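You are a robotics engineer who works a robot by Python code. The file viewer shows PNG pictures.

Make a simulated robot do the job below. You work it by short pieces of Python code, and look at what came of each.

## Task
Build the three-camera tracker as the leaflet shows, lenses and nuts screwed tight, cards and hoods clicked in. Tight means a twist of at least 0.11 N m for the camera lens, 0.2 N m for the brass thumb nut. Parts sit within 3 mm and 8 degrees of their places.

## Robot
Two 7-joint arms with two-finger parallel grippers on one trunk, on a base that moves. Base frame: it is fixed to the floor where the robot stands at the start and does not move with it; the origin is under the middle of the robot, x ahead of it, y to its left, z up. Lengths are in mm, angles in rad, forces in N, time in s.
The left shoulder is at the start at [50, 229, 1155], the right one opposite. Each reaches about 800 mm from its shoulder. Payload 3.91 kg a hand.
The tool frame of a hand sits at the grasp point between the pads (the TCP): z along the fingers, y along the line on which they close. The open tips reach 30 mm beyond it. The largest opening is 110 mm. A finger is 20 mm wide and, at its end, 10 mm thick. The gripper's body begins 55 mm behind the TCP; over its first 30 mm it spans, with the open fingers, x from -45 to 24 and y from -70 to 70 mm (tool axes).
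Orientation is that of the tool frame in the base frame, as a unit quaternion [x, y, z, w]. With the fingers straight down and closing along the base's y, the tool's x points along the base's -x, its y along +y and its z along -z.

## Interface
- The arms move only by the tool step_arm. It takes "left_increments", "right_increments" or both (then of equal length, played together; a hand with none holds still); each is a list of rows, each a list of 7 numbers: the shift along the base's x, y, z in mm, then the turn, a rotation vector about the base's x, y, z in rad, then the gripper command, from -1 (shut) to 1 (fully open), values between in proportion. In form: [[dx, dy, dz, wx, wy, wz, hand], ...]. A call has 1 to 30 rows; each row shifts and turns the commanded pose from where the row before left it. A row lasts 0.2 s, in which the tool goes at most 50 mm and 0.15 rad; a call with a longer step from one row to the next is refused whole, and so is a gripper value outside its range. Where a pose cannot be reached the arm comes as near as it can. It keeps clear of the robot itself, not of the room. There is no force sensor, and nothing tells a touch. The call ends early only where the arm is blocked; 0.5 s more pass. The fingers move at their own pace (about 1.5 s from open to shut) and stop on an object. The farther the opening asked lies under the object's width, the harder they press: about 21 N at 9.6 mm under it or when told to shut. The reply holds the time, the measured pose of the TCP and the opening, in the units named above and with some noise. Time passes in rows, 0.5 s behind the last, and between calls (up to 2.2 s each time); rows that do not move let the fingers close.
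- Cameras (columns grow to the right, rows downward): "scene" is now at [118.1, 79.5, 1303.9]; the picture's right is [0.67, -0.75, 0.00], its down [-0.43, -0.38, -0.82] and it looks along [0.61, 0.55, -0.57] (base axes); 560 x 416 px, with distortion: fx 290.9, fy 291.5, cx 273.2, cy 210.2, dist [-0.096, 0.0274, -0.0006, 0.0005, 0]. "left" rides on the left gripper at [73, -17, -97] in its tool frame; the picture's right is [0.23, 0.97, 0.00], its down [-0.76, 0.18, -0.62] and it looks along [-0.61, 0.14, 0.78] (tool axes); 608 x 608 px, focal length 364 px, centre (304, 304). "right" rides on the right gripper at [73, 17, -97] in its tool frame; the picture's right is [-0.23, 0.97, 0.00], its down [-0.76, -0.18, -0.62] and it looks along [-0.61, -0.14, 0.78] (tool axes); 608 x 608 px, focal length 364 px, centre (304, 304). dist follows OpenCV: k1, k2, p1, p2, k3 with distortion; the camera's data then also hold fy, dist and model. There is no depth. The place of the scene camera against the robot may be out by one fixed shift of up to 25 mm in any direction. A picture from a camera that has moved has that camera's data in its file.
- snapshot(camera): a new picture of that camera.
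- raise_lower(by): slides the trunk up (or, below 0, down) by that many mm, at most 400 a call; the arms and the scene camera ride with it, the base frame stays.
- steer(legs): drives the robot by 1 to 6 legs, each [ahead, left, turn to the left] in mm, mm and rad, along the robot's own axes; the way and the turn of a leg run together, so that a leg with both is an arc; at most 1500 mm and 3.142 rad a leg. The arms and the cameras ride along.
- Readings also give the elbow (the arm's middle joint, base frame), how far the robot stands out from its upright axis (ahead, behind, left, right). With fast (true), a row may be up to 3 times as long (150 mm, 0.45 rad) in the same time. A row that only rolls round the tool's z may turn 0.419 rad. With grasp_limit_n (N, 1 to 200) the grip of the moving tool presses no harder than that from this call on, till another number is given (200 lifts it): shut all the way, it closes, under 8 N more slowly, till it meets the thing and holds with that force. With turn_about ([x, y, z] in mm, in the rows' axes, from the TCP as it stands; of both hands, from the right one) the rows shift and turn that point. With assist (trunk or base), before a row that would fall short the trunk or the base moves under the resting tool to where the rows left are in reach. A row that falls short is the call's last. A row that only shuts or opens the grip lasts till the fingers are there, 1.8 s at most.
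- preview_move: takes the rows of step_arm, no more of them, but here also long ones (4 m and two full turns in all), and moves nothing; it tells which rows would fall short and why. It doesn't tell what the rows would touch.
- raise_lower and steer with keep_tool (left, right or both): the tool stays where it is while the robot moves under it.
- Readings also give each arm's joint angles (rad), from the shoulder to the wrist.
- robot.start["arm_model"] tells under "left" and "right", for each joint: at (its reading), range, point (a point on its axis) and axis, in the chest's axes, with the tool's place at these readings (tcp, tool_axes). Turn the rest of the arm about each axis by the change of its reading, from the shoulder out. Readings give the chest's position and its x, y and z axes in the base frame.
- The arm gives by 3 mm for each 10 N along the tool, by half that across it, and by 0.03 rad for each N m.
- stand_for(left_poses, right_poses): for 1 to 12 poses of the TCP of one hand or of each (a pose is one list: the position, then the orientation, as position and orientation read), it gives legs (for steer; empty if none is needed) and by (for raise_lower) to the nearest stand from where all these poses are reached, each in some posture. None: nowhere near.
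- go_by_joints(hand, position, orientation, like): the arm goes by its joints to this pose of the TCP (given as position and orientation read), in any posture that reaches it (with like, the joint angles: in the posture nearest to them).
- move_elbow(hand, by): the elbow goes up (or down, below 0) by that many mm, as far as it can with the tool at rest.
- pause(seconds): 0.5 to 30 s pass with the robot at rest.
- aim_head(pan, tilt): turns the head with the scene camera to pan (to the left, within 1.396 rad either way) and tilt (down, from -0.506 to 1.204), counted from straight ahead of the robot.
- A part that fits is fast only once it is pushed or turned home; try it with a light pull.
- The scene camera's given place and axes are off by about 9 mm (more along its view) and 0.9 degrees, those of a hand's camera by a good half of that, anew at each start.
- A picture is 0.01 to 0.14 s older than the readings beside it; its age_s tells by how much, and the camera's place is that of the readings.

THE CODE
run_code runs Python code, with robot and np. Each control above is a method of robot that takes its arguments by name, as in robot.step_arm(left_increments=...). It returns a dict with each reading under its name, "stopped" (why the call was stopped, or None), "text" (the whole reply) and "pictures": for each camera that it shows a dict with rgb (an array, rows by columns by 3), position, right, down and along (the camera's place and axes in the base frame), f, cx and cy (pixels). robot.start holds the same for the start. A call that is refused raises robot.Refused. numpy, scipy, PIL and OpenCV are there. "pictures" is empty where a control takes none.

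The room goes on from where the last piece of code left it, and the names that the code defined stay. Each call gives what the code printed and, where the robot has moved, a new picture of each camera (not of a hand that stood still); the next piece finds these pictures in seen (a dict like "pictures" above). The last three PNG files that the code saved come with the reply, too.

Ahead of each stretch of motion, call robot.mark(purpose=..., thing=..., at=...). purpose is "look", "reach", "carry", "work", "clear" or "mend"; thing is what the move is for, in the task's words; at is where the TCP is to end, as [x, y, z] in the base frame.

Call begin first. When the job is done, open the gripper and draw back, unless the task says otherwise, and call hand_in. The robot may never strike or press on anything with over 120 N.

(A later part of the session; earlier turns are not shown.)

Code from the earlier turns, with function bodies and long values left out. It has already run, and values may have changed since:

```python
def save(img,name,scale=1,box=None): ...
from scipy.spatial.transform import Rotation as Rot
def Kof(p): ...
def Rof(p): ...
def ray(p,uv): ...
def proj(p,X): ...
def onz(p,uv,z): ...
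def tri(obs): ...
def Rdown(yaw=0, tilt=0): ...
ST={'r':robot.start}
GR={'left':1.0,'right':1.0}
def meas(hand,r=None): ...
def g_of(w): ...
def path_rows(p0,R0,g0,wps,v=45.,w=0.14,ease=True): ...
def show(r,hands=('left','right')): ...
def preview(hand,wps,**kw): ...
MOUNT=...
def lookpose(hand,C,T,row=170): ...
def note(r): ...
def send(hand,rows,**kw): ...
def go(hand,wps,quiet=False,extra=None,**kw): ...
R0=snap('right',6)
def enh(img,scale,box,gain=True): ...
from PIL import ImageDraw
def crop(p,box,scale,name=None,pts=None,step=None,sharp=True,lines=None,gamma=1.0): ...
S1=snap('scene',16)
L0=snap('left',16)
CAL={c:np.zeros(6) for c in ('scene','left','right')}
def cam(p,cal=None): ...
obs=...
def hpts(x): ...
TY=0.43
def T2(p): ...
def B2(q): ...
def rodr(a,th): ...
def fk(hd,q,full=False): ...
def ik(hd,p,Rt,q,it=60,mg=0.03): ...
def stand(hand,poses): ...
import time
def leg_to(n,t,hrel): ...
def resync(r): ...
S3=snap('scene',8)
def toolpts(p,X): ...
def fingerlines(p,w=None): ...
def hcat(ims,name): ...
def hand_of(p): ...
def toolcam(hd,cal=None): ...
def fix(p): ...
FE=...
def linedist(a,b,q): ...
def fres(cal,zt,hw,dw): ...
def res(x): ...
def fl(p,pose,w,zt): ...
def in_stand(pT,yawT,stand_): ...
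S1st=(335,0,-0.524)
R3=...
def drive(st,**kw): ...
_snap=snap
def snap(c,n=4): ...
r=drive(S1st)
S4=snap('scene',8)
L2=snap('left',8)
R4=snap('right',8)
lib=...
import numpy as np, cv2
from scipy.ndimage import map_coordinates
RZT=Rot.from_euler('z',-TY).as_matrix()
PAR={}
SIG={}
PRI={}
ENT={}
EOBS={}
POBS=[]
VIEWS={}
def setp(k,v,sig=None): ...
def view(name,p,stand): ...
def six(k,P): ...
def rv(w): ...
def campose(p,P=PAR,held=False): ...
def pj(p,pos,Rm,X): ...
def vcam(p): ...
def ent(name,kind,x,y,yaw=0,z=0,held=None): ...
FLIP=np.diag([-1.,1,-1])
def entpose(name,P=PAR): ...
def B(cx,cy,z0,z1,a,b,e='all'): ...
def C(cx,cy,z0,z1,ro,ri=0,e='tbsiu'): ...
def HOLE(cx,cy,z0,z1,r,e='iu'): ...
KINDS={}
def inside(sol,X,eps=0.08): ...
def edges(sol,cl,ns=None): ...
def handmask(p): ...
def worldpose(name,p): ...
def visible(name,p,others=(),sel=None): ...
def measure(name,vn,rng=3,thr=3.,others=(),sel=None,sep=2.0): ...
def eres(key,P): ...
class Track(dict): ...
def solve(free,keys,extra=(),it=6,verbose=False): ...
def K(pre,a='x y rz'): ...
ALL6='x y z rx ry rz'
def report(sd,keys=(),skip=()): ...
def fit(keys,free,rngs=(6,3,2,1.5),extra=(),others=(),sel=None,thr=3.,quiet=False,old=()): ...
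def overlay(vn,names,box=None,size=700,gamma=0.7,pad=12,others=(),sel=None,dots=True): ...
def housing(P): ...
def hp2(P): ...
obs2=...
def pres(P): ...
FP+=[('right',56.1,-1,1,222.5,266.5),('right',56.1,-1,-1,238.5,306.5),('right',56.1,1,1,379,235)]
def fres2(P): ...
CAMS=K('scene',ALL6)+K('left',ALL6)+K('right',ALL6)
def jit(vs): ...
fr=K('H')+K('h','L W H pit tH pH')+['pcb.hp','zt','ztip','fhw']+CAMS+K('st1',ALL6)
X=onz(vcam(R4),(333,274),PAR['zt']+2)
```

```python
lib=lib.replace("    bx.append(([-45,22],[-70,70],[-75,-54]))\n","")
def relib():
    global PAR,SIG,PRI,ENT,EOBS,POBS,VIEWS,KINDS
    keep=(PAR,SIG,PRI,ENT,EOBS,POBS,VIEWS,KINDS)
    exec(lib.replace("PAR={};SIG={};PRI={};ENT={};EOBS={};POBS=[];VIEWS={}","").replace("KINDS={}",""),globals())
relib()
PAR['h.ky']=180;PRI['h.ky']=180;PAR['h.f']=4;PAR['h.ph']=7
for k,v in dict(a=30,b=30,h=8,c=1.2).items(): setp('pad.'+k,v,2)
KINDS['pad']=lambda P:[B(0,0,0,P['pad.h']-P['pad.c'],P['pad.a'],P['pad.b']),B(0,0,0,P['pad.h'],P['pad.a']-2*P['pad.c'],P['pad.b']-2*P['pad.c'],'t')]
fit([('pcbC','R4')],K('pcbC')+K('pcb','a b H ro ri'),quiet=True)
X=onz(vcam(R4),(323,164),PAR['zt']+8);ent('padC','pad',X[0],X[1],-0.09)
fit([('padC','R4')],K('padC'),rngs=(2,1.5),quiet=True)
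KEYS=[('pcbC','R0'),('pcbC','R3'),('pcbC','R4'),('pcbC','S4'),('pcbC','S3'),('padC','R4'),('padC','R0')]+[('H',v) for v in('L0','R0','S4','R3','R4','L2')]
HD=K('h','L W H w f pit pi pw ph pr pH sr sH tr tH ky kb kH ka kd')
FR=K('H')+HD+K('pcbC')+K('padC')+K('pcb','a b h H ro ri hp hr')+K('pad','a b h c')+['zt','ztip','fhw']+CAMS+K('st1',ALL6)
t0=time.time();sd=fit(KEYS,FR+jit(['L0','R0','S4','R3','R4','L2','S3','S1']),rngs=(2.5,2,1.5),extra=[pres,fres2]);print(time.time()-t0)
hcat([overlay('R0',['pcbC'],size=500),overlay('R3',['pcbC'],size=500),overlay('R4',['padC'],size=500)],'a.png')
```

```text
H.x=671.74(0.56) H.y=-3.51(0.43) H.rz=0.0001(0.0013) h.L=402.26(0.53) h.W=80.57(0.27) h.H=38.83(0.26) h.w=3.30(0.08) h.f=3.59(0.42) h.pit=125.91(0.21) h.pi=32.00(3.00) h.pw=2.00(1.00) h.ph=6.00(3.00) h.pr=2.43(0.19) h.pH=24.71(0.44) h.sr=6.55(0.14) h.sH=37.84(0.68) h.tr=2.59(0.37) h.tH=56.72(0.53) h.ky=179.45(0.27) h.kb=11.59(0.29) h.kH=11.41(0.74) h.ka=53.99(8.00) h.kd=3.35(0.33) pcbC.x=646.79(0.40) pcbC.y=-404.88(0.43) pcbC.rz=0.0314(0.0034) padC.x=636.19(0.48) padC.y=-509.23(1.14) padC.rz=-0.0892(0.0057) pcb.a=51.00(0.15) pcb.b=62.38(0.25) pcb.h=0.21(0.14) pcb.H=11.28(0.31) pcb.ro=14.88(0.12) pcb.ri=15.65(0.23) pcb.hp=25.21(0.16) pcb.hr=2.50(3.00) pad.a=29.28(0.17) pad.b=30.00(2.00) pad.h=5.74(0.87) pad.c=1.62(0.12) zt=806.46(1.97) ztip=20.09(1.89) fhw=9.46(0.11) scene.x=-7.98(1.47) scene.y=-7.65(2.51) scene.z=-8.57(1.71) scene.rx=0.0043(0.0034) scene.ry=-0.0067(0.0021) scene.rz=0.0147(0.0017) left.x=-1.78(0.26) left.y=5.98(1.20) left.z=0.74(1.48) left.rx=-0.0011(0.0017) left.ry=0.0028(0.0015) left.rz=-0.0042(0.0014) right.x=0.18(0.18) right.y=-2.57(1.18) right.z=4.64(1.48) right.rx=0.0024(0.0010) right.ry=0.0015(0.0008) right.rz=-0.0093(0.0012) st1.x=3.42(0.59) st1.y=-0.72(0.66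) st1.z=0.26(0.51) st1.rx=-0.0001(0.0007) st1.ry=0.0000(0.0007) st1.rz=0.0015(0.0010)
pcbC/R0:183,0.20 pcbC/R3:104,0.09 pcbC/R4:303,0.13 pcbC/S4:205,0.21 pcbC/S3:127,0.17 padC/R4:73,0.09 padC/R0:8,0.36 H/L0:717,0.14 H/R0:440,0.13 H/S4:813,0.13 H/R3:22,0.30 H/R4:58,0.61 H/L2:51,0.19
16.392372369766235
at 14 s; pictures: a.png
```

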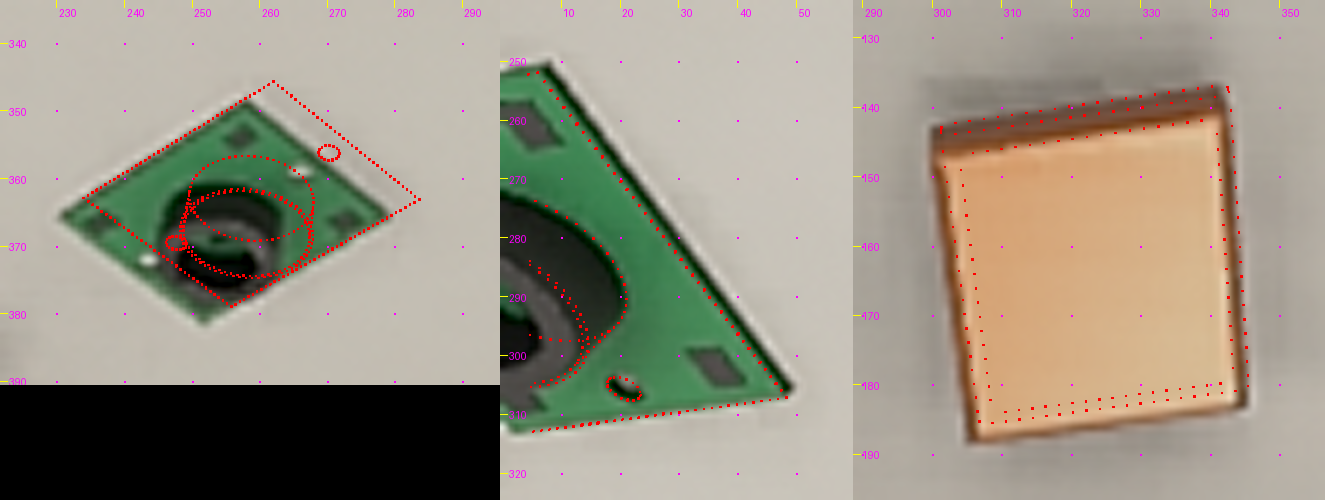

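```python
lib2=r'''
def assoc(name,vn,R=10,others=(),sel=None,yaw=False,rngs=(2.5,1.5),keep=False,thr=3.):
    """line the model up in this one picture, keep the measured edge points"""
    p=VIEWS[vn];sv={k:PAR[k] for k in K(name,ALL6)}
    if 'g' not in p: p['g']=cv2.GaussianBlur(p['rgb'].astype(np.float32),(0,0),0.6)
    uv,nr,ok,_=visible(name,p,others,sel)
    if ok.sum()<5: EOBS.pop((name,vn),None);return
    if R:
        gx=cv2.Sobel(p['g'],cv2.CV_32F,1,0)/8;gy=cv2.Sobel(p['g'],cv2.CV_32F,0,1)/8;u,n=uv[ok],nr[ok];best=(-1,)
        for du in range(-R,R+1):
            for dv in range(-R,R+1):
                a=np.clip(np.round(u[:,0]+du).astype(int),0,gx.shape[1]-1);b=np.clip(np.round(u[:,1]+dv).astype(int),0,gx.shape[0]-1)
                sc=np.sqrt(np.linalg.norm(gx[b,a]*n[:,:1]+gy[b,a]*n[:,1:],axis=1)).sum()
                if sc>best[0]: best=(sc,du,dv)
        held=bool(ENT[name]['held']);pos,Rm=campose(p,held=held);o,Re=entpose(name);X,_,_=edges(KINDS[ENT[name]['kind']](PAR),(pos-o)@Re);Xm=(X[ok].mean(0)@Re.T+o)[None]
        u0=pj(p,pos,Rm,Xm)[0];J=np.c_[pj(p,pos,Rm,Xm+[1,0,0])[0]-u0,pj(p,pos,Rm,Xm+[0,1,0])[0]-u0];d=np.linalg.solve(J,best[1:])
        PAR[name+'.x']+=d[0]*(-1 if held else 1);PAR[name+'.y']+=d[1]
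    for rg in rngs:
        measure(name,vn,rg,thr,others,sel);solve(K(name,'x y rz' if yaw else 'x y'),[(name,vn)],it=2)
    measure(name,vn,rngs[-1],thr,others,sel)
    out=six(name,PAR)
    if not keep: PAR.update(sv)
    return out
'''
exec(lib2)
for k,v in dict(a=50.7,b=62.4,h=2,ro=15,ri=10.8,H=15,hp=25.2,hr=2.5).items(): setp('pcb.'+k,v,1.5)
for k,v in dict(a=30,h=8).items(): setp('pad.'+k,v,1.5)
KINDS['pad']=lambda P:[B(0,0,0,P['pad.h']-1.5,P['pad.a'],P['pad.a'],'bv'),B(0,0,0,P['pad.h']-0.6,P['pad.a']-0.2,P['pad.a']-0.2,'t')]
for k in KEYS: print(k,assoc(*k,R=8,yaw=k[0]!='H' and k[1]=='R4'))
FR=K('H')+HD+K('pcbC')+K('padC')+K('pcb','a b h H ro ri hp hr')+K('pad','a h')+['zt','ztip','fhw']+CAMS+K('st1',ALL6)
FRJ=FR+jit(['L0','R0','S4','R3','R4','L2','S3','S1'])
sd=solve(FRJ,KEYS,[pres,fres2]);sd=fit(KEYS,FRJ,rngs=(1.5,),extra=[pres,fres2])
hcat([overlay('R0',['pcbC'],size=500),overlay('R3',['pcbC'],size=500),overlay('R4',['padC'],size=500)],'a.png')
```

```text
('pcbC', 'R0') [ 646.83 -414.2     0.      0.      0.      0.03]
('pcbC', 'R3') [ 645.15 -406.12    0.      0.      0.      0.03]
('pcbC', 'R4') [ 646.73 -405.99    0.      0.      0.      0.03]
('pcbC', 'S4') [ 646.76 -413.73    0.      0.      0.      0.03]
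('pcbC', 'S3') [ 648.43 -416.44    0.      0.      0.      0.03]
('padC', 'R4') [ 636.23 -509.28    0.      0.      0.     -0.09]
('padC', 'R0') [ 638.65 -519.46    0.      0.      0.     -0.09]
('H', 'L0') [671.74  -3.49   0.     0.     0.     0.  ]
('H', 'R0') [671.9   -3.49   0.     0.     0.     0.  ]
('H', 'S4') [671.72  -3.52   0.     0.     0.     0.  ]
('H', 'R3') [670.39   4.71   0.     0.     0.     0.  ]
('H', 'R4') [671.7    4.34   0.     0.     0.     0.  ]
('H', 'L2') [671.72   0.19   0.     0.     0.     0.  ]
H.x=668.30(0.55) H.y=-2.57(0.43) H.rz=-0.0032(0.0013) h.L=399.66(0.53) h.W=79.87(0.35) h.H=39.07(0.25) h.w=3.04(0.07) h.f=3.48(0.48) h.pit=125.10(0.21) h.pi=33.13(1.15) h.pw=2.00(1.00) h.ph=6.00(3.00) h.pr=2.44(0.18) h.pH=24.85(0.44) h.sr=6.51(0.13) h.sH=38.04(0.66) h.tr=2.65(0.33) h.tH=56.76(0.52) h.ky=178.32(0.27) h.kb=11.50(0.27) h.kH=11.48(0.73) h.ka=54.00(8.00) h.kd=3.32(0.32) pcbC.x=642.13(0.38) pcbC.y=-409.04(0.41) pcbC.rz=0.0326(0.0034) padC.x=631.61(0.44) padC.y=-511.16(0.46) padC.rz=-0.0909(0.0056) pcb.a=49.94(0.14) pcb.b=61.11(0.30) pcb.h=2.75(0.14) pcb.H=15.98(0.20) pcb.ro=14.48(0.08) pcb.ri=10.42(0.13) pcb.hp=25.03(0.15) pcb.hr=2.35(0.84) pad.a=28.65(0.12) pad.h=11.16(0.24) zt=807.33(1.97) ztip=20.42(1.89) fhw=9.49(0.11) scene.x=-9.01(1.32) scene.y=-5.16(2.43) scene.z=-7.22(1.71) scene.rx=0.0062(0.0033) scene.ry=-0.0070(0.0019) scene.rz=0.0160(0.0016) left.x=-1.54(0.27) left.y=6.29(1.19) left.z=1.05(1.48) left.rx=0.0030(0.0016) left.ry=0.0013(0.0016) left.rz=-0.0029(0.0014) right.x=0.17(0.18) right.y=-1.86(1.18) right.z=4.58(1.48) right.rx=0.0092(0.0010) right.ry=0.0014(0.0008) right.rz=-0.0090(0.0011) st1.x=0.77(0.59) st1.y=0.01(0.62) st1.z=0.23(0.47) st1.rx=0.0004(0.0007) st1.ry=0.0003(0.0006) st1.rz=-0.0009(0.0010)
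pcbC/R0:61,0.32 pcbC/R3:154,0.07 pcbC/R4:268,0.11 pcbC/S4:156,0.10 pcbC/S3:31,0.09 padC/R4:95,0.16 padC/R0:73,0.22 H/L0:650,0.12 H/R0:407,0.12 H/S4:661,0.13 H/R3:17,0.08 H/R4:61,0.09 H/L2:50,0.19
at 14 s; pictures: a.png
```

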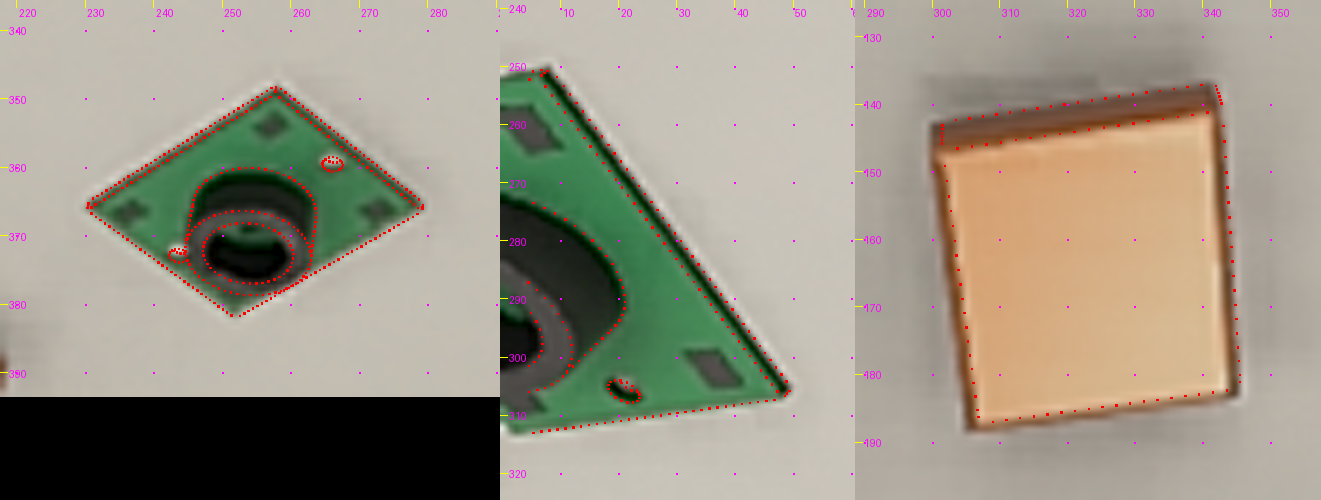

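```python
STAND=[1];RZ=Rot.from_euler('z',TY)
def g2w(p,Rm):
    s=six('st%d'%STAND[0],PAR);piv=RZT@np.array(ST['r']['chest position']);Rs=Rot.from_rotvec(s[3:])
    return piv+Rs.apply(RZT@p-piv)+s[:3],Rs*RZ.inv()*Rm
def hpose(hand):
    p=robot.snapshot(camera=hand)['pictures'][hand];p['cam']=hand
    return g2w(*hand_of(p))
def yaw_of(Rm): v=Rm.apply([-1,0,0]);return np.arctan2(v[1],v[0])
def lean_of(Rm): v=Rm.apply([0,0,1]);return v[:2]
CT={}   # where the hand is meant to be, table axes
def sync(hand=None):
    for hd in([hand] if hand else('left','right')): CT[hd]=hpose(hd)
def asR(y): return y if (y is None or isinstance(y,Rot)) else Rdown(y)
def mkrows(hand,wps,**kw):
    wps=[(w[0],asR(w[1]),None if len(w)<3 or w[2] is None else g_of(w[2]),*w[3:]) for w in wps]
    rows,p,Rm,g=path_rows(*CT[hand],GR[hand],wps,**kw)
    rows=[[float(v) for v in(*RZ.apply(r[:3]),*RZ.apply(r[3:6]),r[6])] for r in rows]
    return rows,p,Rm,g
def status(hand,r=None):
    r=r or ST['r'];p,Rm=hpose(hand)
    print('t=%.1f %s p=%s yaw=%.3f err=%s rerr=%s w=%.1f q=%s elbow=%s chest z=%.0f%s'%(r['clock'],hand,p,yaw_of(Rm),p-CT[hand][0],np.round((Rm*CT[hand][1].inv()).as_rotvec(),4).tolist(),r[hand+'_gripper_width'],np.round(r[hand+'_joint angles'],2).tolist(),np.round(T2(r[hand+'_elbow'])),r['chest position'][2],' STOP '+str(r['stopped']) if r['stopped'] else ''))
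    return p,Rm
def pv(hand,wps,**kw):
    rows,*_=mkrows(hand,wps,**kw)
    while len(rows)>30:
        out=[]
        for i in range(0,len(rows),2):
            if i+1<len(rows): out.append([*(np.array(rows[i][:3])+rows[i+1][:3]),*(Rot.from_rotvec(rows[i+1][3:6])*Rot.from_rotvec(rows[i][3:6])).as_rotvec(),rows[i+1][6]])
            else: out.append(rows[i])
        rows=[[float(v) for v in r] for r in out]
    t=robot.preview_move(**{hand+'_increments':rows})['text'];ok='every row is in reach' in t
    if not ok: print('PREVIEW',t)
    return ok
def mv(hand,wps,purpose=None,thing=None,extra=None,check=True,quiet=False,**kw):
    if check and not pv(hand,wps,**kw): raise RuntimeError('not in reach')
    rows,p,Rm,g=mkrows(hand,wps,**kw)
    if purpose: robot.mark(purpose=purpose,thing=thing,at=[round(float(v),1) for v in B2(p)])
    r=send(hand,rows,**(extra or {}));CT[hand]=(p,Rm);GR[hand]=g
    short=[l for l in r['text'].split('\n') if 'short' in l or 'block' in l]
    if short: print('!!',short)
    if not quiet: status(hand,r)
    if r['stopped'] or short: raise RuntimeError('move stopped')
    return r
NV=[0]
def look(c,n=4):
    NV[0]+=1;nm='%s%d'%(c[0],NV[0]);view(nm,snap(c,n),STAND[0]);return nm
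def epos(nm): return entpose(nm)[0]
sync()
status('right');status('left')
P0=epos('padC')
mv('right',[([P0[0],P0[1],868],np.pi/2+PAR['padC.rz'],48)],'reach','orange pad (right)')
v=look('right',6);print(v)
print(assoc('padC',v,yaw=True),assoc('pcbC',v,yaw=True))
hcat([overlay(v,['padC']),overlay(v,['pcbC'])],'a.png')
```

```text
t=13.6 right p=[ 643.49 -521.53  989.18] yaw=1.567 err=[0. 0. 0.] rerr=[0.0, 0.0, 0.0] w=56.1 q=[1.99, 0.78, -2.14, 1.46, 1.89, -1.35, -1.53] elbow=[ 347. -511. 1239.] chest z=1156
t=13.6 left p=[ 822.03  141.09 1080.85] yaw=-0.526 err=[0. 0. 0.] rerr=[0.0, 0.0, 0.0] w=110.1 q=[-0.18, 1.9, 0.4, 2.07, 1.95, -1.59, 0.6] elbow=[ 673.  403. 1261.] chest z=1156
t=15.0 right p=[ 632.73 -509.97  867.57] yaw=1.481 err=[ 1.12  1.19 -0.43] rerr=[0.0028, -0.0035, 0.0008] w=48.1 q=[1.75, 0.79, -2.16, 1.5, 1.75, -1.12, -1.37] elbow=[ 360. -519. 1187.] chest z=1156
r1
[ 633.22 -511.16    0.      0.      0.     -0.1 ] [ 642.5  -409.46    0.      0.      0.      0.03]
at 15 s; pictures: scene, right, a.png
```

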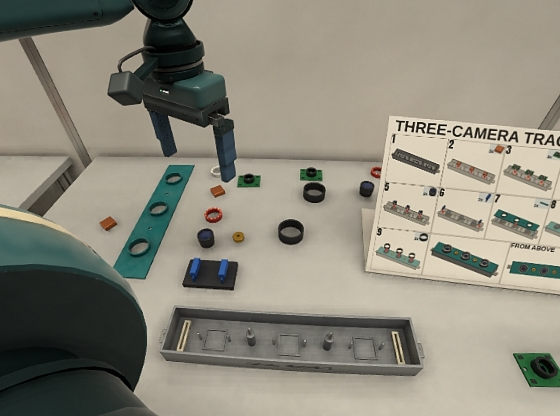

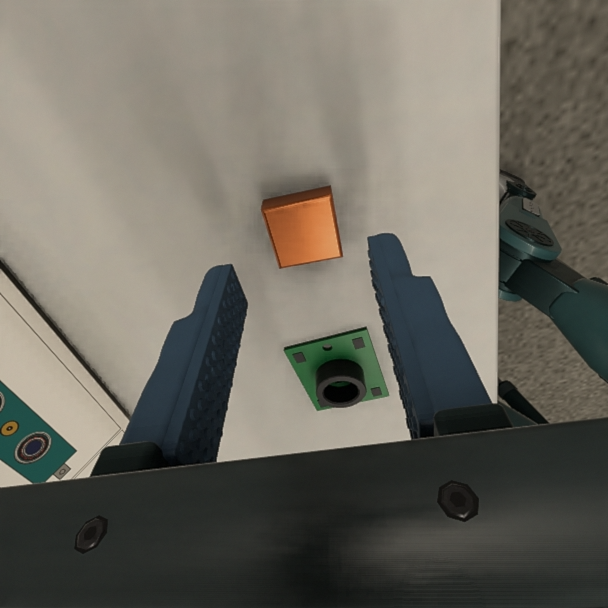

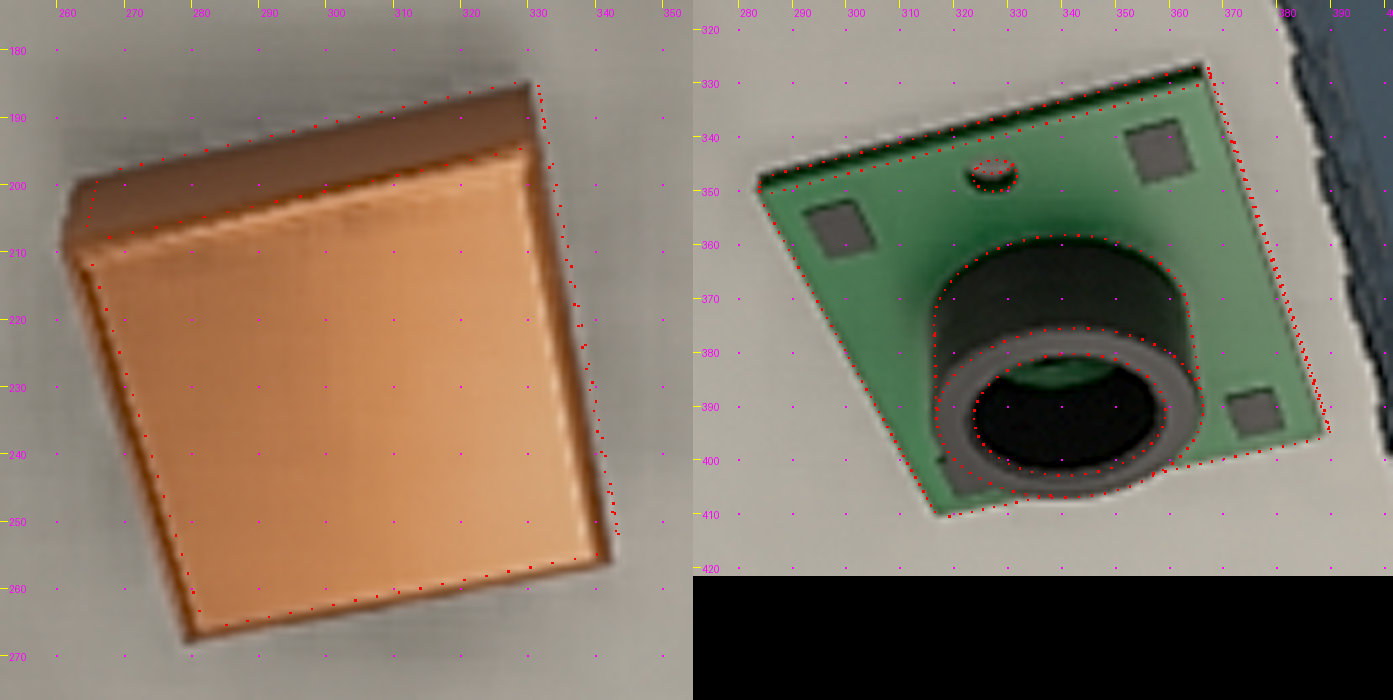

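```python
FEAT={}
def f_orange(a): f=np.clip((a[...,0]-a[...,2])/(a[...,0]+20),0.15,0.38)*400;return np.dstack([f,f,f])
FEAT['pad']=f_orange
def gimg(name,p):
    kd=ENT[name]['kind'];key='g'+(kd if kd in FEAT else '')
    if key not in p:
        a=p['rgb'].astype(np.float32);p[key]=cv2.GaussianBlur(FEAT[kd](a).astype(np.float32) if kd in FEAT else a,(0,0),0.6)
    return p[key]
old="    if 'g' not in p: p['g']=cv2.GaussianBlur(p['rgb'].astype(np.float32),(0,0),0.6)\n"
lib=lib.replace(old,"    G=gimg(name,p)\n").replace("p['g']","G");lib2=lib2.replace(old,"    G=gimg(name,p)\n").replace("p['g']","G");relib();exec(lib2)
KINDS['pad']=lambda P:[B(0,0,0.3,P['pad.h']-0.6,P['pad.a'],P['pad.a'])]
setp('pad.a',29.5,1.5);setp('pad.h',10,1.5)
for vn in('R0','R4','r1'): print(assoc('padC',vn,R=4,yaw=vn!='R0',thr=8))
KEYS+=[('padC','r1'),('pcbC','r1')]
FRJ=FR+jit(['L0','R0','S4','R3','R4','L2','S3','S1','r1'])
sd=solve(FRJ,KEYS,[pres,fres2]);sd=fit(KEYS,FRJ,rngs=(1.5,),extra=[pres,fres2])
hcat([overlay('r1',['padC'],size=500),overlay('r1',['pcbC'],size=500)],'a.png')
```

```text
[ 632.54 -511.75    0.      0.      0.     -0.09]
[ 632.44 -510.72    0.      0.      0.     -0.09]
[ 632.6  -510.76    0.      0.      0.     -0.1 ]
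H.x=668.34(0.53) H.y=-2.30(0.41) H.rz=-0.0032(0.0012) h.L=399.58(0.51) h.W=79.85(0.35) h.H=39.23(0.29) h.w=3.03(0.08) h.f=3.57(0.49) h.pit=125.07(0.20) h.pi=33.10(1.07) h.pw=2.00(1.00) h.ph=6.00(3.00) h.pr=2.45(0.18) h.pH=24.93(0.45) h.sr=6.51(0.13) h.sH=38.11(0.67) h.tr=2.66(0.34) h.tH=56.83(0.53) h.ky=178.28(0.26) h.kb=11.50(0.27) h.kH=11.58(0.73) h.ka=54.00(8.00) h.kd=3.33(0.32) pcbC.x=642.16(0.36) pcbC.y=-409.07(0.40) pcbC.rz=0.0307(0.0026) padC.x=632.43(0.42) padC.y=-510.71(0.45) padC.rz=-0.0959(0.0030) pcb.a=50.00(0.11) pcb.b=61.76(0.20) pcb.h=2.61(0.11) pcb.H=16.26(0.14) pcb.ro=14.50(0.07) pcb.ri=10.51(0.10) pcb.hp=25.01(0.15) pcb.hr=2.69(0.31) pad.a=30.08(0.10) pad.h=10.83(0.18) zt=807.31(1.95) ztip=20.42(1.88) fhw=9.49(0.11) scene.x=-9.92(1.30) scene.y=-5.05(2.40) scene.z=-6.97(1.71) scene.rx=0.0062(0.0033) scene.ry=-0.0062(0.0019) scene.rz=0.0155(0.0016) left.x=-1.65(0.26) left.y=6.32(1.19) left.z=1.01(1.48) left.rx=0.0031(0.0016) left.ry=0.0020(0.0015) left.rz=-0.0031(0.0014) right.x=0.12(0.18) right.y=-1.91(1.18) right.z=4.58(1.48) right.rx=0.0090(0.0009) right.ry=0.0018(0.0008) right.rz=-0.0090(0.0011) st1.x=0.74(0.55) st1.y=-0.02(0.58) st1.z=0.45(0.44) st1.rx=0.0003(0.0006) st1.ry=0.0002(0.0006) st1.rz=-0.0014(0.0009)
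pcbC/R0:58,0.34 pcbC/R3:155,0.07 pcbC/R4:268,0.09 pcbC/S4:143,0.11 pcbC/S3:32,0.13 padC/R4:83,0.12 padC/R0:52,0.09 H/L0:650,0.13 H/R0:411,0.12 H/S4:659,0.14 H/R3:17,0.07 H/R4:59,0.09 H/L2:51,0.20 padC/r1:118,0.10 pcbC/r1:346,0.16
at 15 s; pictures: a.png
```

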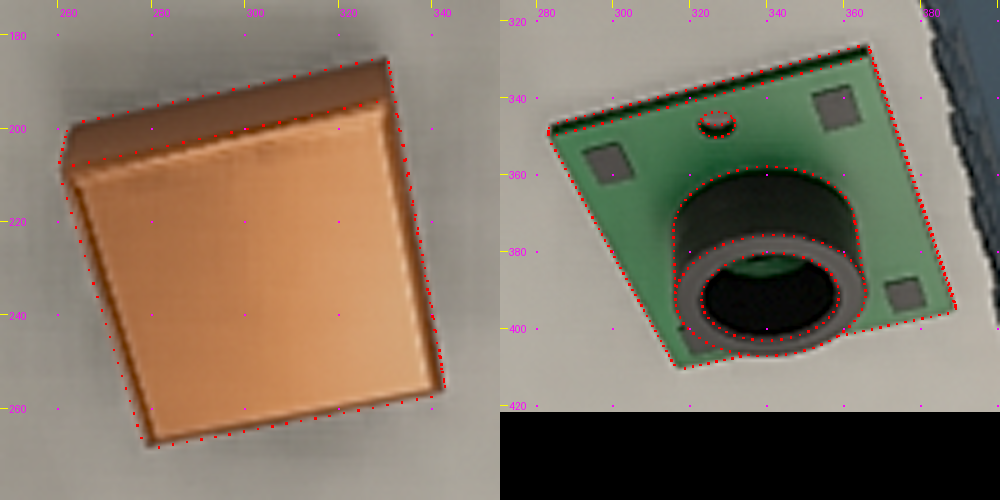

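```python
def corr(hand):
    """take the hand's present small error into the bookkeeping, so the next move corrects it"""
    CT[hand]=hpose(hand)
corr('right');P0=epos('padC');yw=np.pi/2+PAR['padC.rz']
mv('right',[([P0[0],P0[1],841],yw,44,15),([P0[0],P0[1],835.5],yw,44,3)],'reach','orange pad (right)',ease=False)
v=look('right',6);print(v,assoc('padC',v,R=4,yaw=True,thr=8))
crop(VIEWS[v],(190,190,440,360),5,'a.png',gamma=0.7)
```

```text
t=16.1 right p=[ 633.43 -511.54  836.17] yaw=1.472 err=[ 0.99 -0.83  0.67] rerr=[-0.0037, 0.0045, -0.0027] w=44.2 q=[1.68, 0.76, -2.17, 1.45, 1.72, -1.07, -1.37] elbow=[ 367. -518. 1167.] chest z=1156
r2 [ 633.65 -510.39    0.      0.      0.     -0.1 ]
at 16 s; pictures: scene, right, a.png
```

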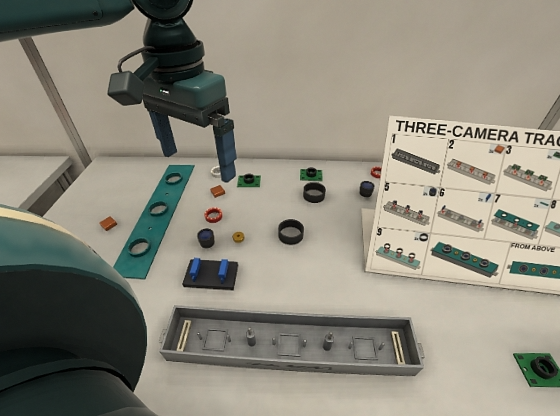

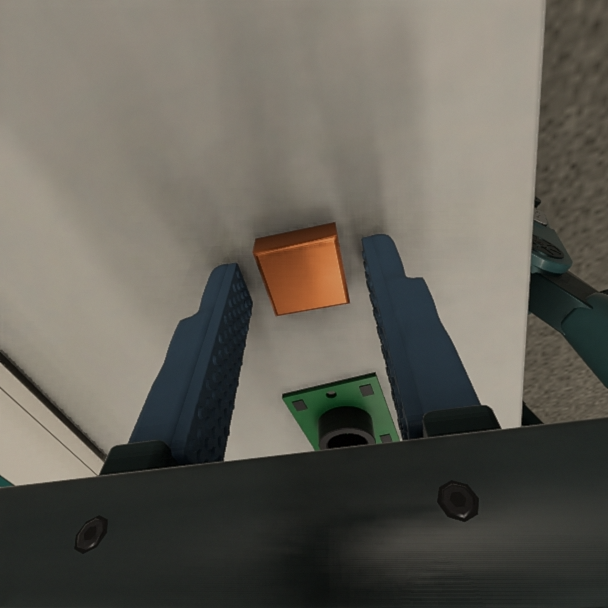

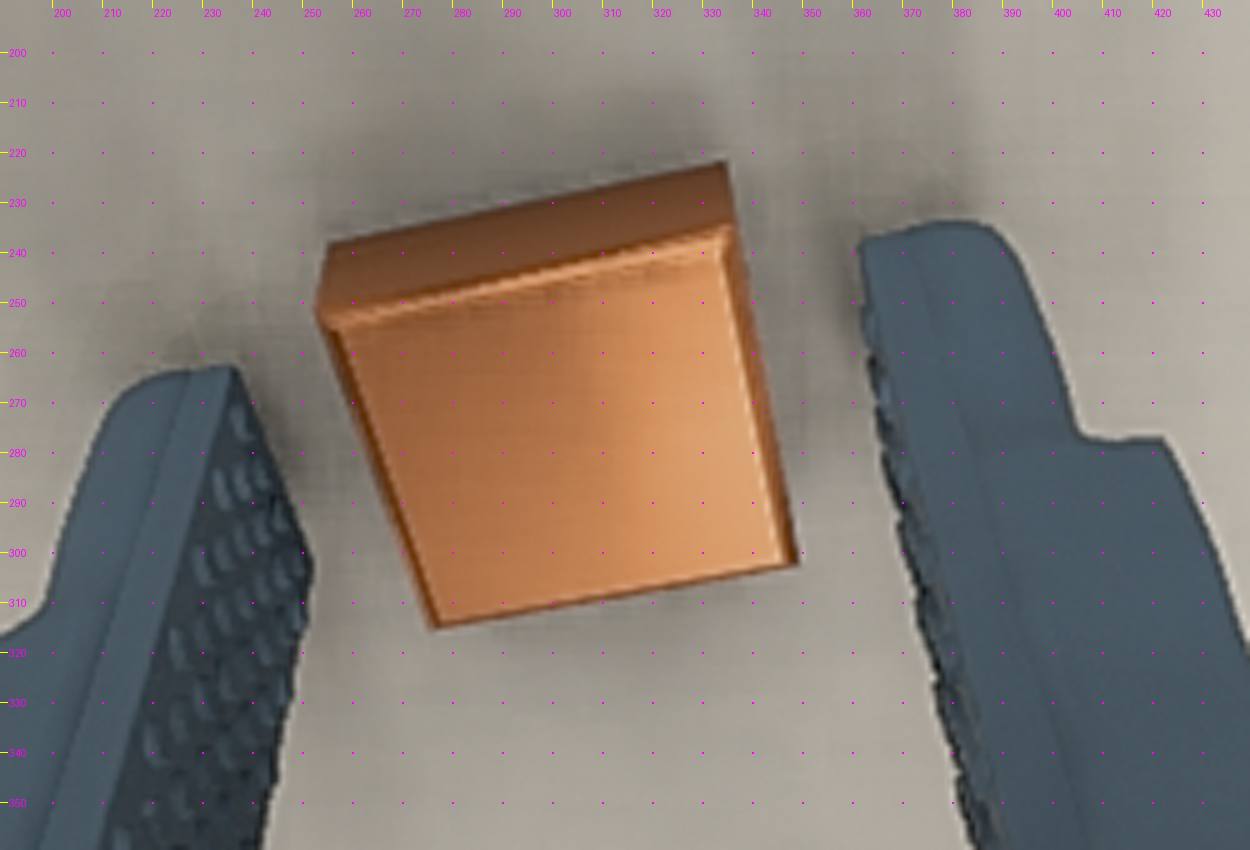

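```python
def loosen(vn,a=.8,b=.003):
    for k in K(vn,'x y z'): SIG[k]=a
    for k in K(vn,'rx ry rz'): SIG[k]=b
lib=lib.replace("(.25,.25,.25,.0005,.0005,.0005)): setp(name+'.'+a,0,s*(3 if p['cam']=='scene' else 1))","(.8,.8,.8,.003,.003,.003)): setp(name+'.'+a,0,s)");relib()
for vn in VIEWS: loosen(vn)
assoc('pcbC','r2',R=4,yaw=True);KEYS+=[('padC','r2'),('pcbC','r2')]
VS=['L0','R0','S4','R3','R4','L2','S3','S1','r1','r2']
FRJ=FR+jit(VS);sd=solve(FRJ,KEYS,[pres,fres2]);sd=fit(KEYS,FRJ,rngs=(1.5,),extra=[pres,fres2])
for vn in VS:
    p=VIEWS[vn];print(vn,np.round(six(vn,PAR)[:3],2),np.round(six(vn,PAR)[3:],4).tolist(),np.round([sd[k] for k in K(vn,ALL6)],4).tolist())
    if p['cam']!='scene':
        h=hand_of(p);print('   H',T2(h[0]),'tcp-H',T2(p['tcp'][0]-h[0]),np.round(RZT@(p['tcp'][1]*h[1].inv()).as_rotvec(),4).tolist())
for i in range(3):
    p=robot.snapshot(camera='right')['pictures']['right'];print(p['position'],np.round(p['along'],4).tolist(),p['age_s'])
r=ST['r'];print(r['text'])
p,Rt=fk('right',r['right_joint angles']);A=np.array(r['chest axes']).T;print(T2(A@p+r['chest position']))
```

```text
H.x=668.18(0.99) H.y=-1.97(0.79) H.rz=-0.0018(0.0020) h.L=399.29(0.82) h.W=79.61(0.39) h.H=38.97(0.23) h.w=2.98(0.08) h.f=3.63(0.50) h.pit=125.04(0.28) h.pi=32.81(1.32) h.pw=2.00(1.00) h.ph=6.00(3.00) h.pr=2.46(0.18) h.pH=24.87(0.45) h.sr=6.51(0.13) h.sH=38.07(0.66) h.tr=2.65(0.34) h.tH=56.77(0.53) h.ky=178.13(0.39) h.kb=11.49(0.26) h.kH=11.93(0.73) h.ka=54.00(8.00) h.kd=3.32(0.31) pcbC.x=642.39(1.06) pcbC.y=-408.83(0.74) pcbC.rz=0.0302(0.0027) padC.x=632.68(1.16) padC.y=-510.37(0.84) padC.rz=-0.0968(0.0028) pcb.a=49.89(0.14) pcb.b=61.86(0.21) pcb.h=2.60(0.09) pcb.H=16.24(0.13) pcb.ro=14.49(0.06) pcb.ri=10.44(0.09) pcb.hp=25.02(0.15) pcb.hr=2.74(0.24) pad.a=29.96(0.11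) pad.h=10.86(0.13) zt=807.62(2.07) ztip=20.42(1.90) fhw=9.48(0.11) scene.x=-10.38(1.64) scene.y=-5.68(2.59) scene.z=-6.88(1.88) scene.rx=0.0053(0.0038) scene.ry=-0.0059(0.0026) scene.rz=0.0145(0.0025) left.x=-1.74(0.41) left.y=6.22(1.22) left.z=1.07(1.50) left.rx=0.0027(0.0025) left.ry=0.0028(0.0026) left.rz=-0.0030(0.0019) right.x=0.02(0.29) right.y=-2.25(1.20) right.z=4.71(1.50) right.rx=0.0061(0.0018) right.ry=0.0026(0.0019) right.rz=-0.0090(0.0015) st1.x=0.53(1.05) st1.y=0.11(1.03) st1.z=0.22(0.60) st1.rx=0.0001(0.0007) st1.ry=0.0002(0.0007) st1.rz=-0.0011(0.0017)
pcbC/R0:59,0.32 pcbC/R3:156,0.07 pcbC/R4:269,0.08 pcbC/S4:145,0.15 pcbC/S3:32,0.12 padC/R4:86,0.13 padC/R0:51,0.05 H/L0:637,0.11 H/R0:403,0.12 H/S4:628,0.14 H/R3:17,0.07 H/R4:63,0.07 H/L2:50,0.17 padC/r1:113,0.09 pcbC/r1:345,0.12 padC/r2:113,0.08 pcbC/r2:284,0.16
L0 [ 0.06 -0.24 -0.1 ] [-0.0002, -0.0001, 0.0003] [0.7084, 0.7457, 0.6992, 0.0023, 0.0023, 0.0021]
   H [ 467.96  189.51 1081.75] tcp-H [-1.8  -0.21  0.35] [-0.0015, -0.001, 0.0008]
R0 [-0.7   0.2   0.09] [0.0015, 0.0013, 0.0007] [0.6747, 0.7213, 0.6388, 0.0016, 0.0021, 0.0018]
   H [ 399.82 -122.99 1117.8 ] tcp-H [-1.45  0.91 -0.2 ] [0.001, 0.0017, -0.0]
S4 [-0.19  0.17  0.47] [0.0012, -0.0003, 0.0001] [0.7609, 0.7696, 0.7576, 0.0021, 0.0022, 0.0022]
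R3 [0.28 0.06 0.1 ] [-0.0017, -0.0007, -0.0003] [0.7355, 0.7215, 0.7424, 0.002, 0.0023, 0.0023]
   H [ 354.15 -489.15  989.75] tcp-H [-1.17  0.85 -0.35] [-0.0021, 0.0007, -0.0023]
R4 [ 0.3  -0.07 -0.49] [0.0001, -0.0006, -0.0014] [0.5805, 0.5003, 0.5849, 0.0017, 0.0021, 0.0014]
   H [ 643.24 -521.34  989.27] tcp-H [0.13 0.09 0.33] [-0.0023, 0.0012, -0.0039]
L2 [ 0.51 -0.   -0.1 ] [0.0002, 0.0033, 0.0012] [0.7141, 0.8, 0.7936, 0.003, 0.0023, 0.0022]
   H [ 821.15  141.49 1080.71] tcp-H [-1.06  1.57  0.19] [0.0003, 0.0014, 0.0011]
S3 [-0.13  0.16 -0.02] [0.001, -0.0001, 0.0] [0.7823, 0.7801, 0.7838, 0.0023, 0.0022, 0.0024]
S1 [ 0.41 -0.2  -0.37] [-0.0007, -0.0001, -0.0008] [0.7602, 0.7688, 0.7604, 0.0022, 0.002, 0.0022]
r1 [0.13 0.15 0.12] [-0.0003, -0.0002, -0.0001] [0.5207, 0.4756, 0.5069, 0.002, 0.0023, 0.0015]
   H [ 632.5  -509.84  867.66] tcp-H [-0.51 -0.25  1.24] [0.0006, -0.0014, 0.0002]
r2 [-0.66 -0.24  0.29] [0.0005, 0.0007, 0.0023] [0.5101, 0.4777, 0.5141, 0.0019, 0.0022, 0.0015]
   H [ 633.47 -511.19  835.92] tcp-H [-1.03 -0.32  0.78] [-0.0035, 0.0007, -0.0018]
[ 796.9 -274.6  933.3] [-0.0648, 0.6144, -0.7863] 0.021
[ 796.9 -274.6  933.3] [-0.0648, 0.6144, -0.7863] 0.021
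[ 796.9 -274.6  933.3] [-0.0648, 0.6144, -0.7863] 0.021
clock: 16.1
left_position: [686.0, 472.0, 1081.1]
left_orientation: [0.047, 0.999, 0.0, 0.0]
left_gripper_width: 110.1
left_joint angles: [-0.18, 1.899, 0.398, 2.07, 1.951, -1.59, 0.599]
left_elbow: [443.2, 646.9, 1261.1]
right_position: [788.1, -201.3, 836.7]
right_orientation: [0.814, -0.581, 0.002, 0.004]
right_gripper_width: 44.2
right_joint angles: [1.677, 0.763, -2.166, 1.454, 1.719, -1.072, -1.368]
right_elbow: [549.7, -317.4, 1166.9]
right joints allow a turn about the tool's z of: [4.363, -1.571]
trunk travel left (down, up): [-376.0, 127.0]
robot x, y, heading: [308.2, 139.5, -0.094]
stands out: [571.0, 295.0, 591.0, 504.0]
chest position: [306.8, 140.6, 1156.0]
chest axes: [[0.9955, -0.0946, 0.0], [0.0946, 0.9955, 0.0], [0.0, 0.0, 1.0]]
head pan, tilt: [0.599, 0.752]
[ 631.71 -509.86  837.15]
at 16 s; pictures: none, as the robot has not moved
```

```python
def truehand(vn):
    p=VIEWS[vn];pw,Rw=campose(p);pt,Rt=campose(p,held=True);A=Rw@Rt.T
    return pw-A@pt,Rot.from_matrix(A)
def settrue(vn,rot=True):
    hd=VIEWS[vn]['cam'];p,Rm=truehand(vn);old=CT[hd]
    print('true-cmd',p-old[0],np.round((Rm*old[1].inv()).as_rotvec(),4).tolist())
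    CT[hd]=(p,Rm if rot else old[1])
settrue('r2');P0=epos('padC');yw=np.pi/2+PAR['padC.rz']
ZG=PAR['zt']+PAR['ztip']
mv('right',[([P0[0],P0[1],ZG+4],yw,44,4)],'reach','orange pad (right)',quiet=True)
mv('right',[(None,None,24)],'work','grip the orange pad')
vg=look('right',4)
print(vg,assoc('padC',vg,R=4,yaw=True,thr=8))
crop(VIEWS[vg],(190,190,440,360),4,'a.png',gamma=0.7)
```

```text
true-cmd [ 0.08 -0.78  0.82] [-0.0034, 0.0052, -0.0]
t=17.6 right p=[ 632.3  -510.03  831.93] yaw=1.478 err=[-0.38  0.34 -0.11] rerr=[-0.0026, -0.0049, 0.0043] w=29.4 q=[1.67, 0.76, -2.16, 1.46, 1.71, -1.05, -1.36] elbow=[ 369. -513. 1169.] chest z=1156
r3 [ 632.57 -510.17    0.      0.      0.     -0.1 ]
at 18 s; pictures: scene, right, a.png
```

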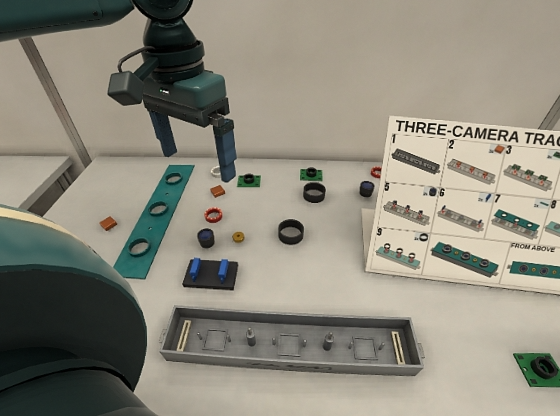

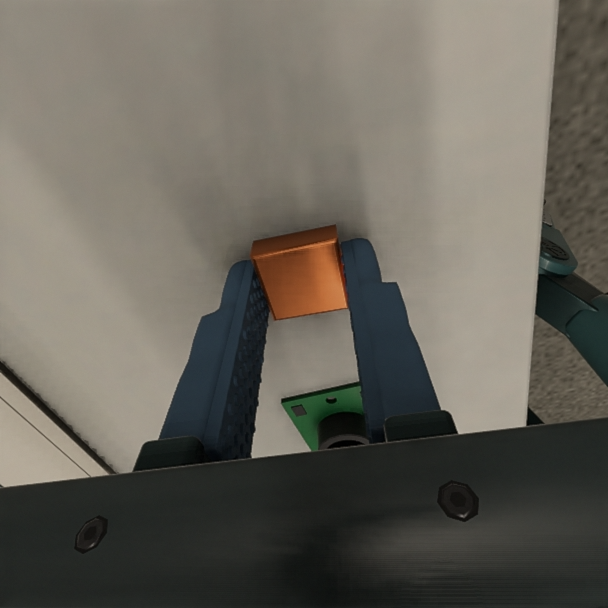

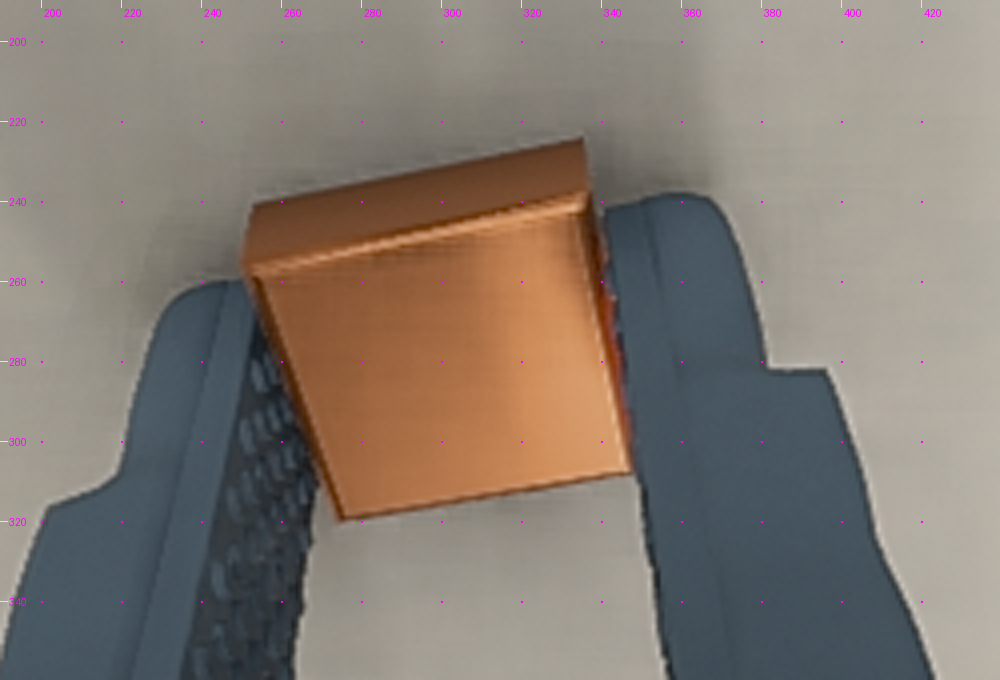

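```python
assoc('pcbC','r3',R=3,yaw=True);KEYS+=[('padC','r3'),('pcbC','r3')];VS+=['r3']
def hold(name,vn):
    """make a held copy of an entity as it lies in picture vn"""
    hp_,hR=truehand(vn);o,Re=entpose(name);hd=VIEWS[vn]['cam']
    lo=FLIP@hR.inv().apply(o-hp_);lR=Rot.from_matrix(FLIP@hR.inv().as_matrix()@Re);yw=np.arctan2(lR.as_matrix()[1,0],lR.as_matrix()[0,0]);tl=(lR*Rot.from_euler('z',-yw)).as_rotvec()
    nm=name+'h';ent(nm,ENT[name]['kind'],lo[0],lo[1],yw,lo[2],held=hd);PAR[nm+'.rx'],PAR[nm+'.ry']=tl[:2]
    print(nm,np.round(six(nm,PAR),3).tolist());return nm
solve(K('r3',ALL6),[('padC','r3'),('pcbC','r3')]);hold('padC','r3')
def seed(nm,kind,vn,uv,h,yaw=0):
    X=onz(vcam(VIEWS[vn]),uv,PAR['zt']+h);ent(nm,kind,X[0],X[1],yaw);return X
seed('padB','pad','L2',(400,297),8,0.6);seed('padA','pad','S4',(108,223),6,0.6)
for nm,vn in(('padB','L2'),('padA','S4')):
    best=None
    for y0 in np.arange(-.7,.8,.2):
        PAR[nm+'.rz']=y0;o=assoc(nm,vn,R=3,yaw=True,thr=8);k=(nm,vn);sv=six(nm,PAR)
        for a,v_ in zip(ALL6.split(),o): PAR[nm+'.'+a]=v_
        sc=(np.abs(eres(k,PAR))<0.4).sum()
        if best is None or sc>best[0]: best=(sc,o)
        for a,v_ in zip(ALL6.split(),sv): PAR[nm+'.'+a]=v_
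    for a,v_ in zip(ALL6.split(),best[1]): PAR[nm+'.'+a]=v_
    print(nm,best)
hcat([overlay('L2',['padB'],size=400),overlay('S4',['padB'],size=400),overlay('S4',['padA'],size=400),overlay('S1',['padA'],size=400)],'a.png')
```

```text
padCh [-0.182, -0.118, -24.113, 0.006, -0.002, -1.573]
padB (np.int64(59), array([1057.33,  196.53,    0.  ,    0.  ,    0.  ,   -0.95]))
padA (np.int64(25), array([926.91, 445.41,   0.  ,   0.  ,   0.  ,  -0.62]))
at 18 s; pictures: a.png
```

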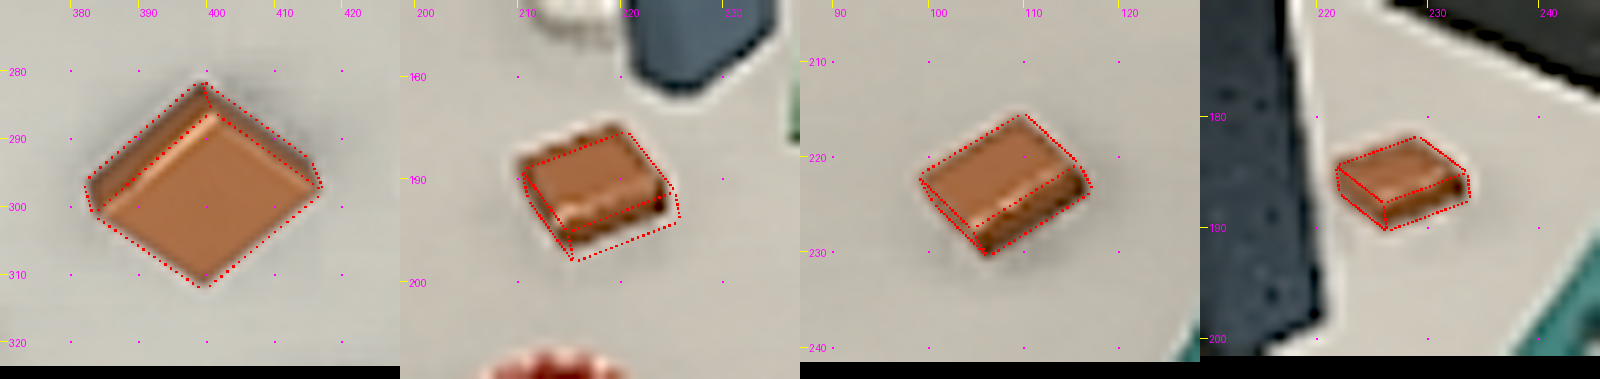

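```python
def mv2(plans,purpose,thing,athand,check=True,extra=None):
    R_={};E={}
    for hd,(wps,kw) in plans.items():
        if check and not pv(hd,wps,**kw): raise RuntimeError('not in reach '+hd)
        R_[hd],*E[hd]=mkrows(hd,wps,**kw)
    n=max(len(r) for r in R_.values())
    for hd in R_: R_[hd]=R_[hd]+[[0.]*6+[R_[hd][-1][6]]]*(n-len(R_[hd]))
    robot.mark(purpose=purpose,thing=thing,at=[round(float(v),1) for v in B2(E[athand][0])])
    for i in range(0,n,30):
        r=robot.step_arm(**{hd+'_increments':R_[hd][i:i+30] for hd in R_},**(extra or {}));ST['r']=r
        short=[l for l in r['text'].split('\n') if 'short' in l or 'block' in l]
        if r['stopped'] or short: print('!!',r['text']);sync();raise RuntimeError('stopped')
    for hd in R_: CT[hd]=(E[hd][0],E[hd][1]);GR[hd]=E[hd][2];status(hd,r)
    return r
def cell(c,z=0,dx=0):
    o,Rm=entpose('H');return o+Rm@np.array([dx,c*PAR['h.pit'],z])
pL=cell(1);pA=epos('padA');p0=CT['right'][0]
mv2({'right':([([p0[0],p0[1],872],None,None,25),([p0[0]+6,p0[1]+70,915],None),([pL[0],pL[1]-50,915],np.pi/2),([pL[0],pL[1],885],np.pi/2,None,25)],{}),
     'left':([([pA[0],pA[1],885],-0.62,52)],dict(v=30))},'carry','orange pad to the left pocket','right')
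vr=look('right',6);vl=look('left',6);print(vr,vl)
print(assoc('padCh',vr,R=3,yaw=True,thr=8),assoc('H',vr,R=6,others=['padCh']))
overlay(vr,['H','padCh'],box=(100,0,560,460),size=1400,others=['padCh']).save('a.png')
```

```text
PREVIEW right hand would fall short: row 16, 17, 18, 19, 20 (row 16: joint 2 at its end (1 is at the shoulder); short by 25.0 mm and 0.0 rad; no clear posture reaches the last pose from here; it does with the base 0.0 mm ahead and 100.0 to the left; it does with the tool turned by [0.471, 0.209, 0.0] rad about the base axes; with assist the robot looks for a place from which the rows are in reach)
Traceback (most recent call last):
  File "code31", line 19, in <module>
    mv2({'right':([([p0[0],p0[1],872],None,None,25),([p0[0]+6,p0[1]+70,915],None),([pL[0],pL[1]-50,915],np.pi/2),([pL[0],pL[1],885],np.pi/2,None,25)],{}),
    ~~~^^^^^^^^^^^^^^^^^^^^^^^^^^^^^^^^^^^^^^^^^^^^^^^^^^^^^^^^^^^^^^^^^^^^^^^^^^^^^^^^^^^^^^^^^^^^^^^^^^^^^^^^^^^^^^^^^^^^^^^^^^^^^^^^^^^^^^^^^^^^^^^^^^^
  File "code31", line 5, in mv2
    if check and not pv(hd,wps,**kw): raise RuntimeError('not in reach '+hd)
                                      ^^^^^^^^^^^^^^^^^^^^^^^^^^^^^^^^^^^^^^
RuntimeError: not in reach right
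at 18 s; pictures: scene
```

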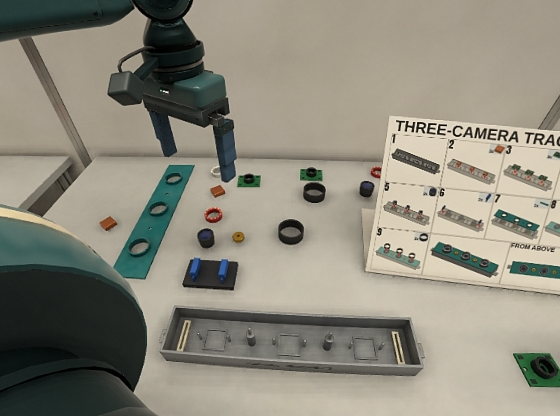

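```python
def reach_from(hand,pT,R_T,st,z=None):
    """ask stand_for whether this pose would be in reach from stand st (n,t,hrel) at chest height z"""
    n,t,hr=st;A=np.array(ST['r']['chest axes']);h0=np.arctan2(A[0][1],A[0][0]);c=np.array(ST['r']['chest position'])
    z=c[2] if z is None else z;Q=Rot.from_euler('z',h0-hr)
    p=c+Q.apply(np.array(pT,float)-[n,t,z]);lg,by=stand(hand,[(p,Q*asR(R_T))])
    return 'ok' if lg==[] and by==0 else (lg,by)
for c in(1,0,-1):
    p=cell(c);p[2]=838
    print(c,'R',reach_from('right',p,np.pi/2,S1st),reach_from('right',p,-np.pi/2,S1st),'L',reach_from('left',p,-np.pi/2,S1st),reach_from('left',p,np.pi/2,S1st))
    print(pv('left',[([p[0],p[1],1000],-np.pi/2),(p,-np.pi/2)]))
    print(pv('right',[([p0[0],p0[1],915],None),([p[0],p[1],915],np.pi/2),(p,np.pi/2)]))
```

```text
1 R ([[-75.0, 150.0, 0.0]], 0.0) ([[-75.0, 150.0, 0.0]], 0.0) L ([], 100.0) ([], 100.0)
PREVIEW left hand would fall short: row 6, 7, 8, 9, 10 (row 6: joint 4 at its end (1 is at the shoulder); short by 4.0 mm and 0.017 rad; the last pose is in reach with the trunk moved by 50.0 mm; with assist the robot looks for a place from which the rows are in reach)
False
PREVIEW right hand would fall short: row 16, 17 (row 16: joint 2 at its end (1 is at the shoulder); short by 32.0 mm and 0.0 rad; no clear posture reaches the last pose from here; it does with the base 0.0 mm ahead and 100.0 to the left; it does with the tool turned by [0.471, 0.209, 0.0] rad about the base axes; with assist the robot looks for a place from which the rows are in reach)
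False
0 R ok ok L ok ok
PREVIEW left hand would fall short: row 12, 13 (row 12: joint 1, 2 at its end (1 is at the shoulder); short by 5.0 mm and 0.0 rad; another posture of the arm reaches the last pose; with assist the robot looks for a place from which the rows are in reach)
False
True
-1 R ok ok L ok ok
PREVIEW left hand would fall short: row 8, 9, 10, 11, 12, 13 (row 8: joint 1, 2 at its end (1 is at the shoulder); short by 36.0 mm and 0.105 rad; another posture of the arm reaches the last pose; with assist the robot looks for a place from which the rows are in reach)
False
True
at 18 s; pictures: scene
```

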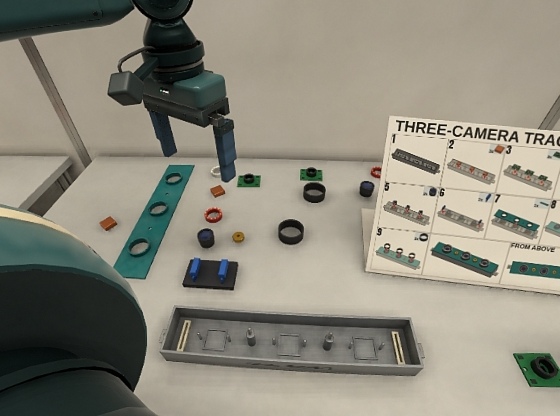

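```python
crop(L2,(110,10,590,400),3.2,'a.png',gamma=0.8)
crop(S4,(90,150,400,300),5,'b.png',gamma=0.8)
```

```text
at 18 s; pictures: a.png, b.png
```

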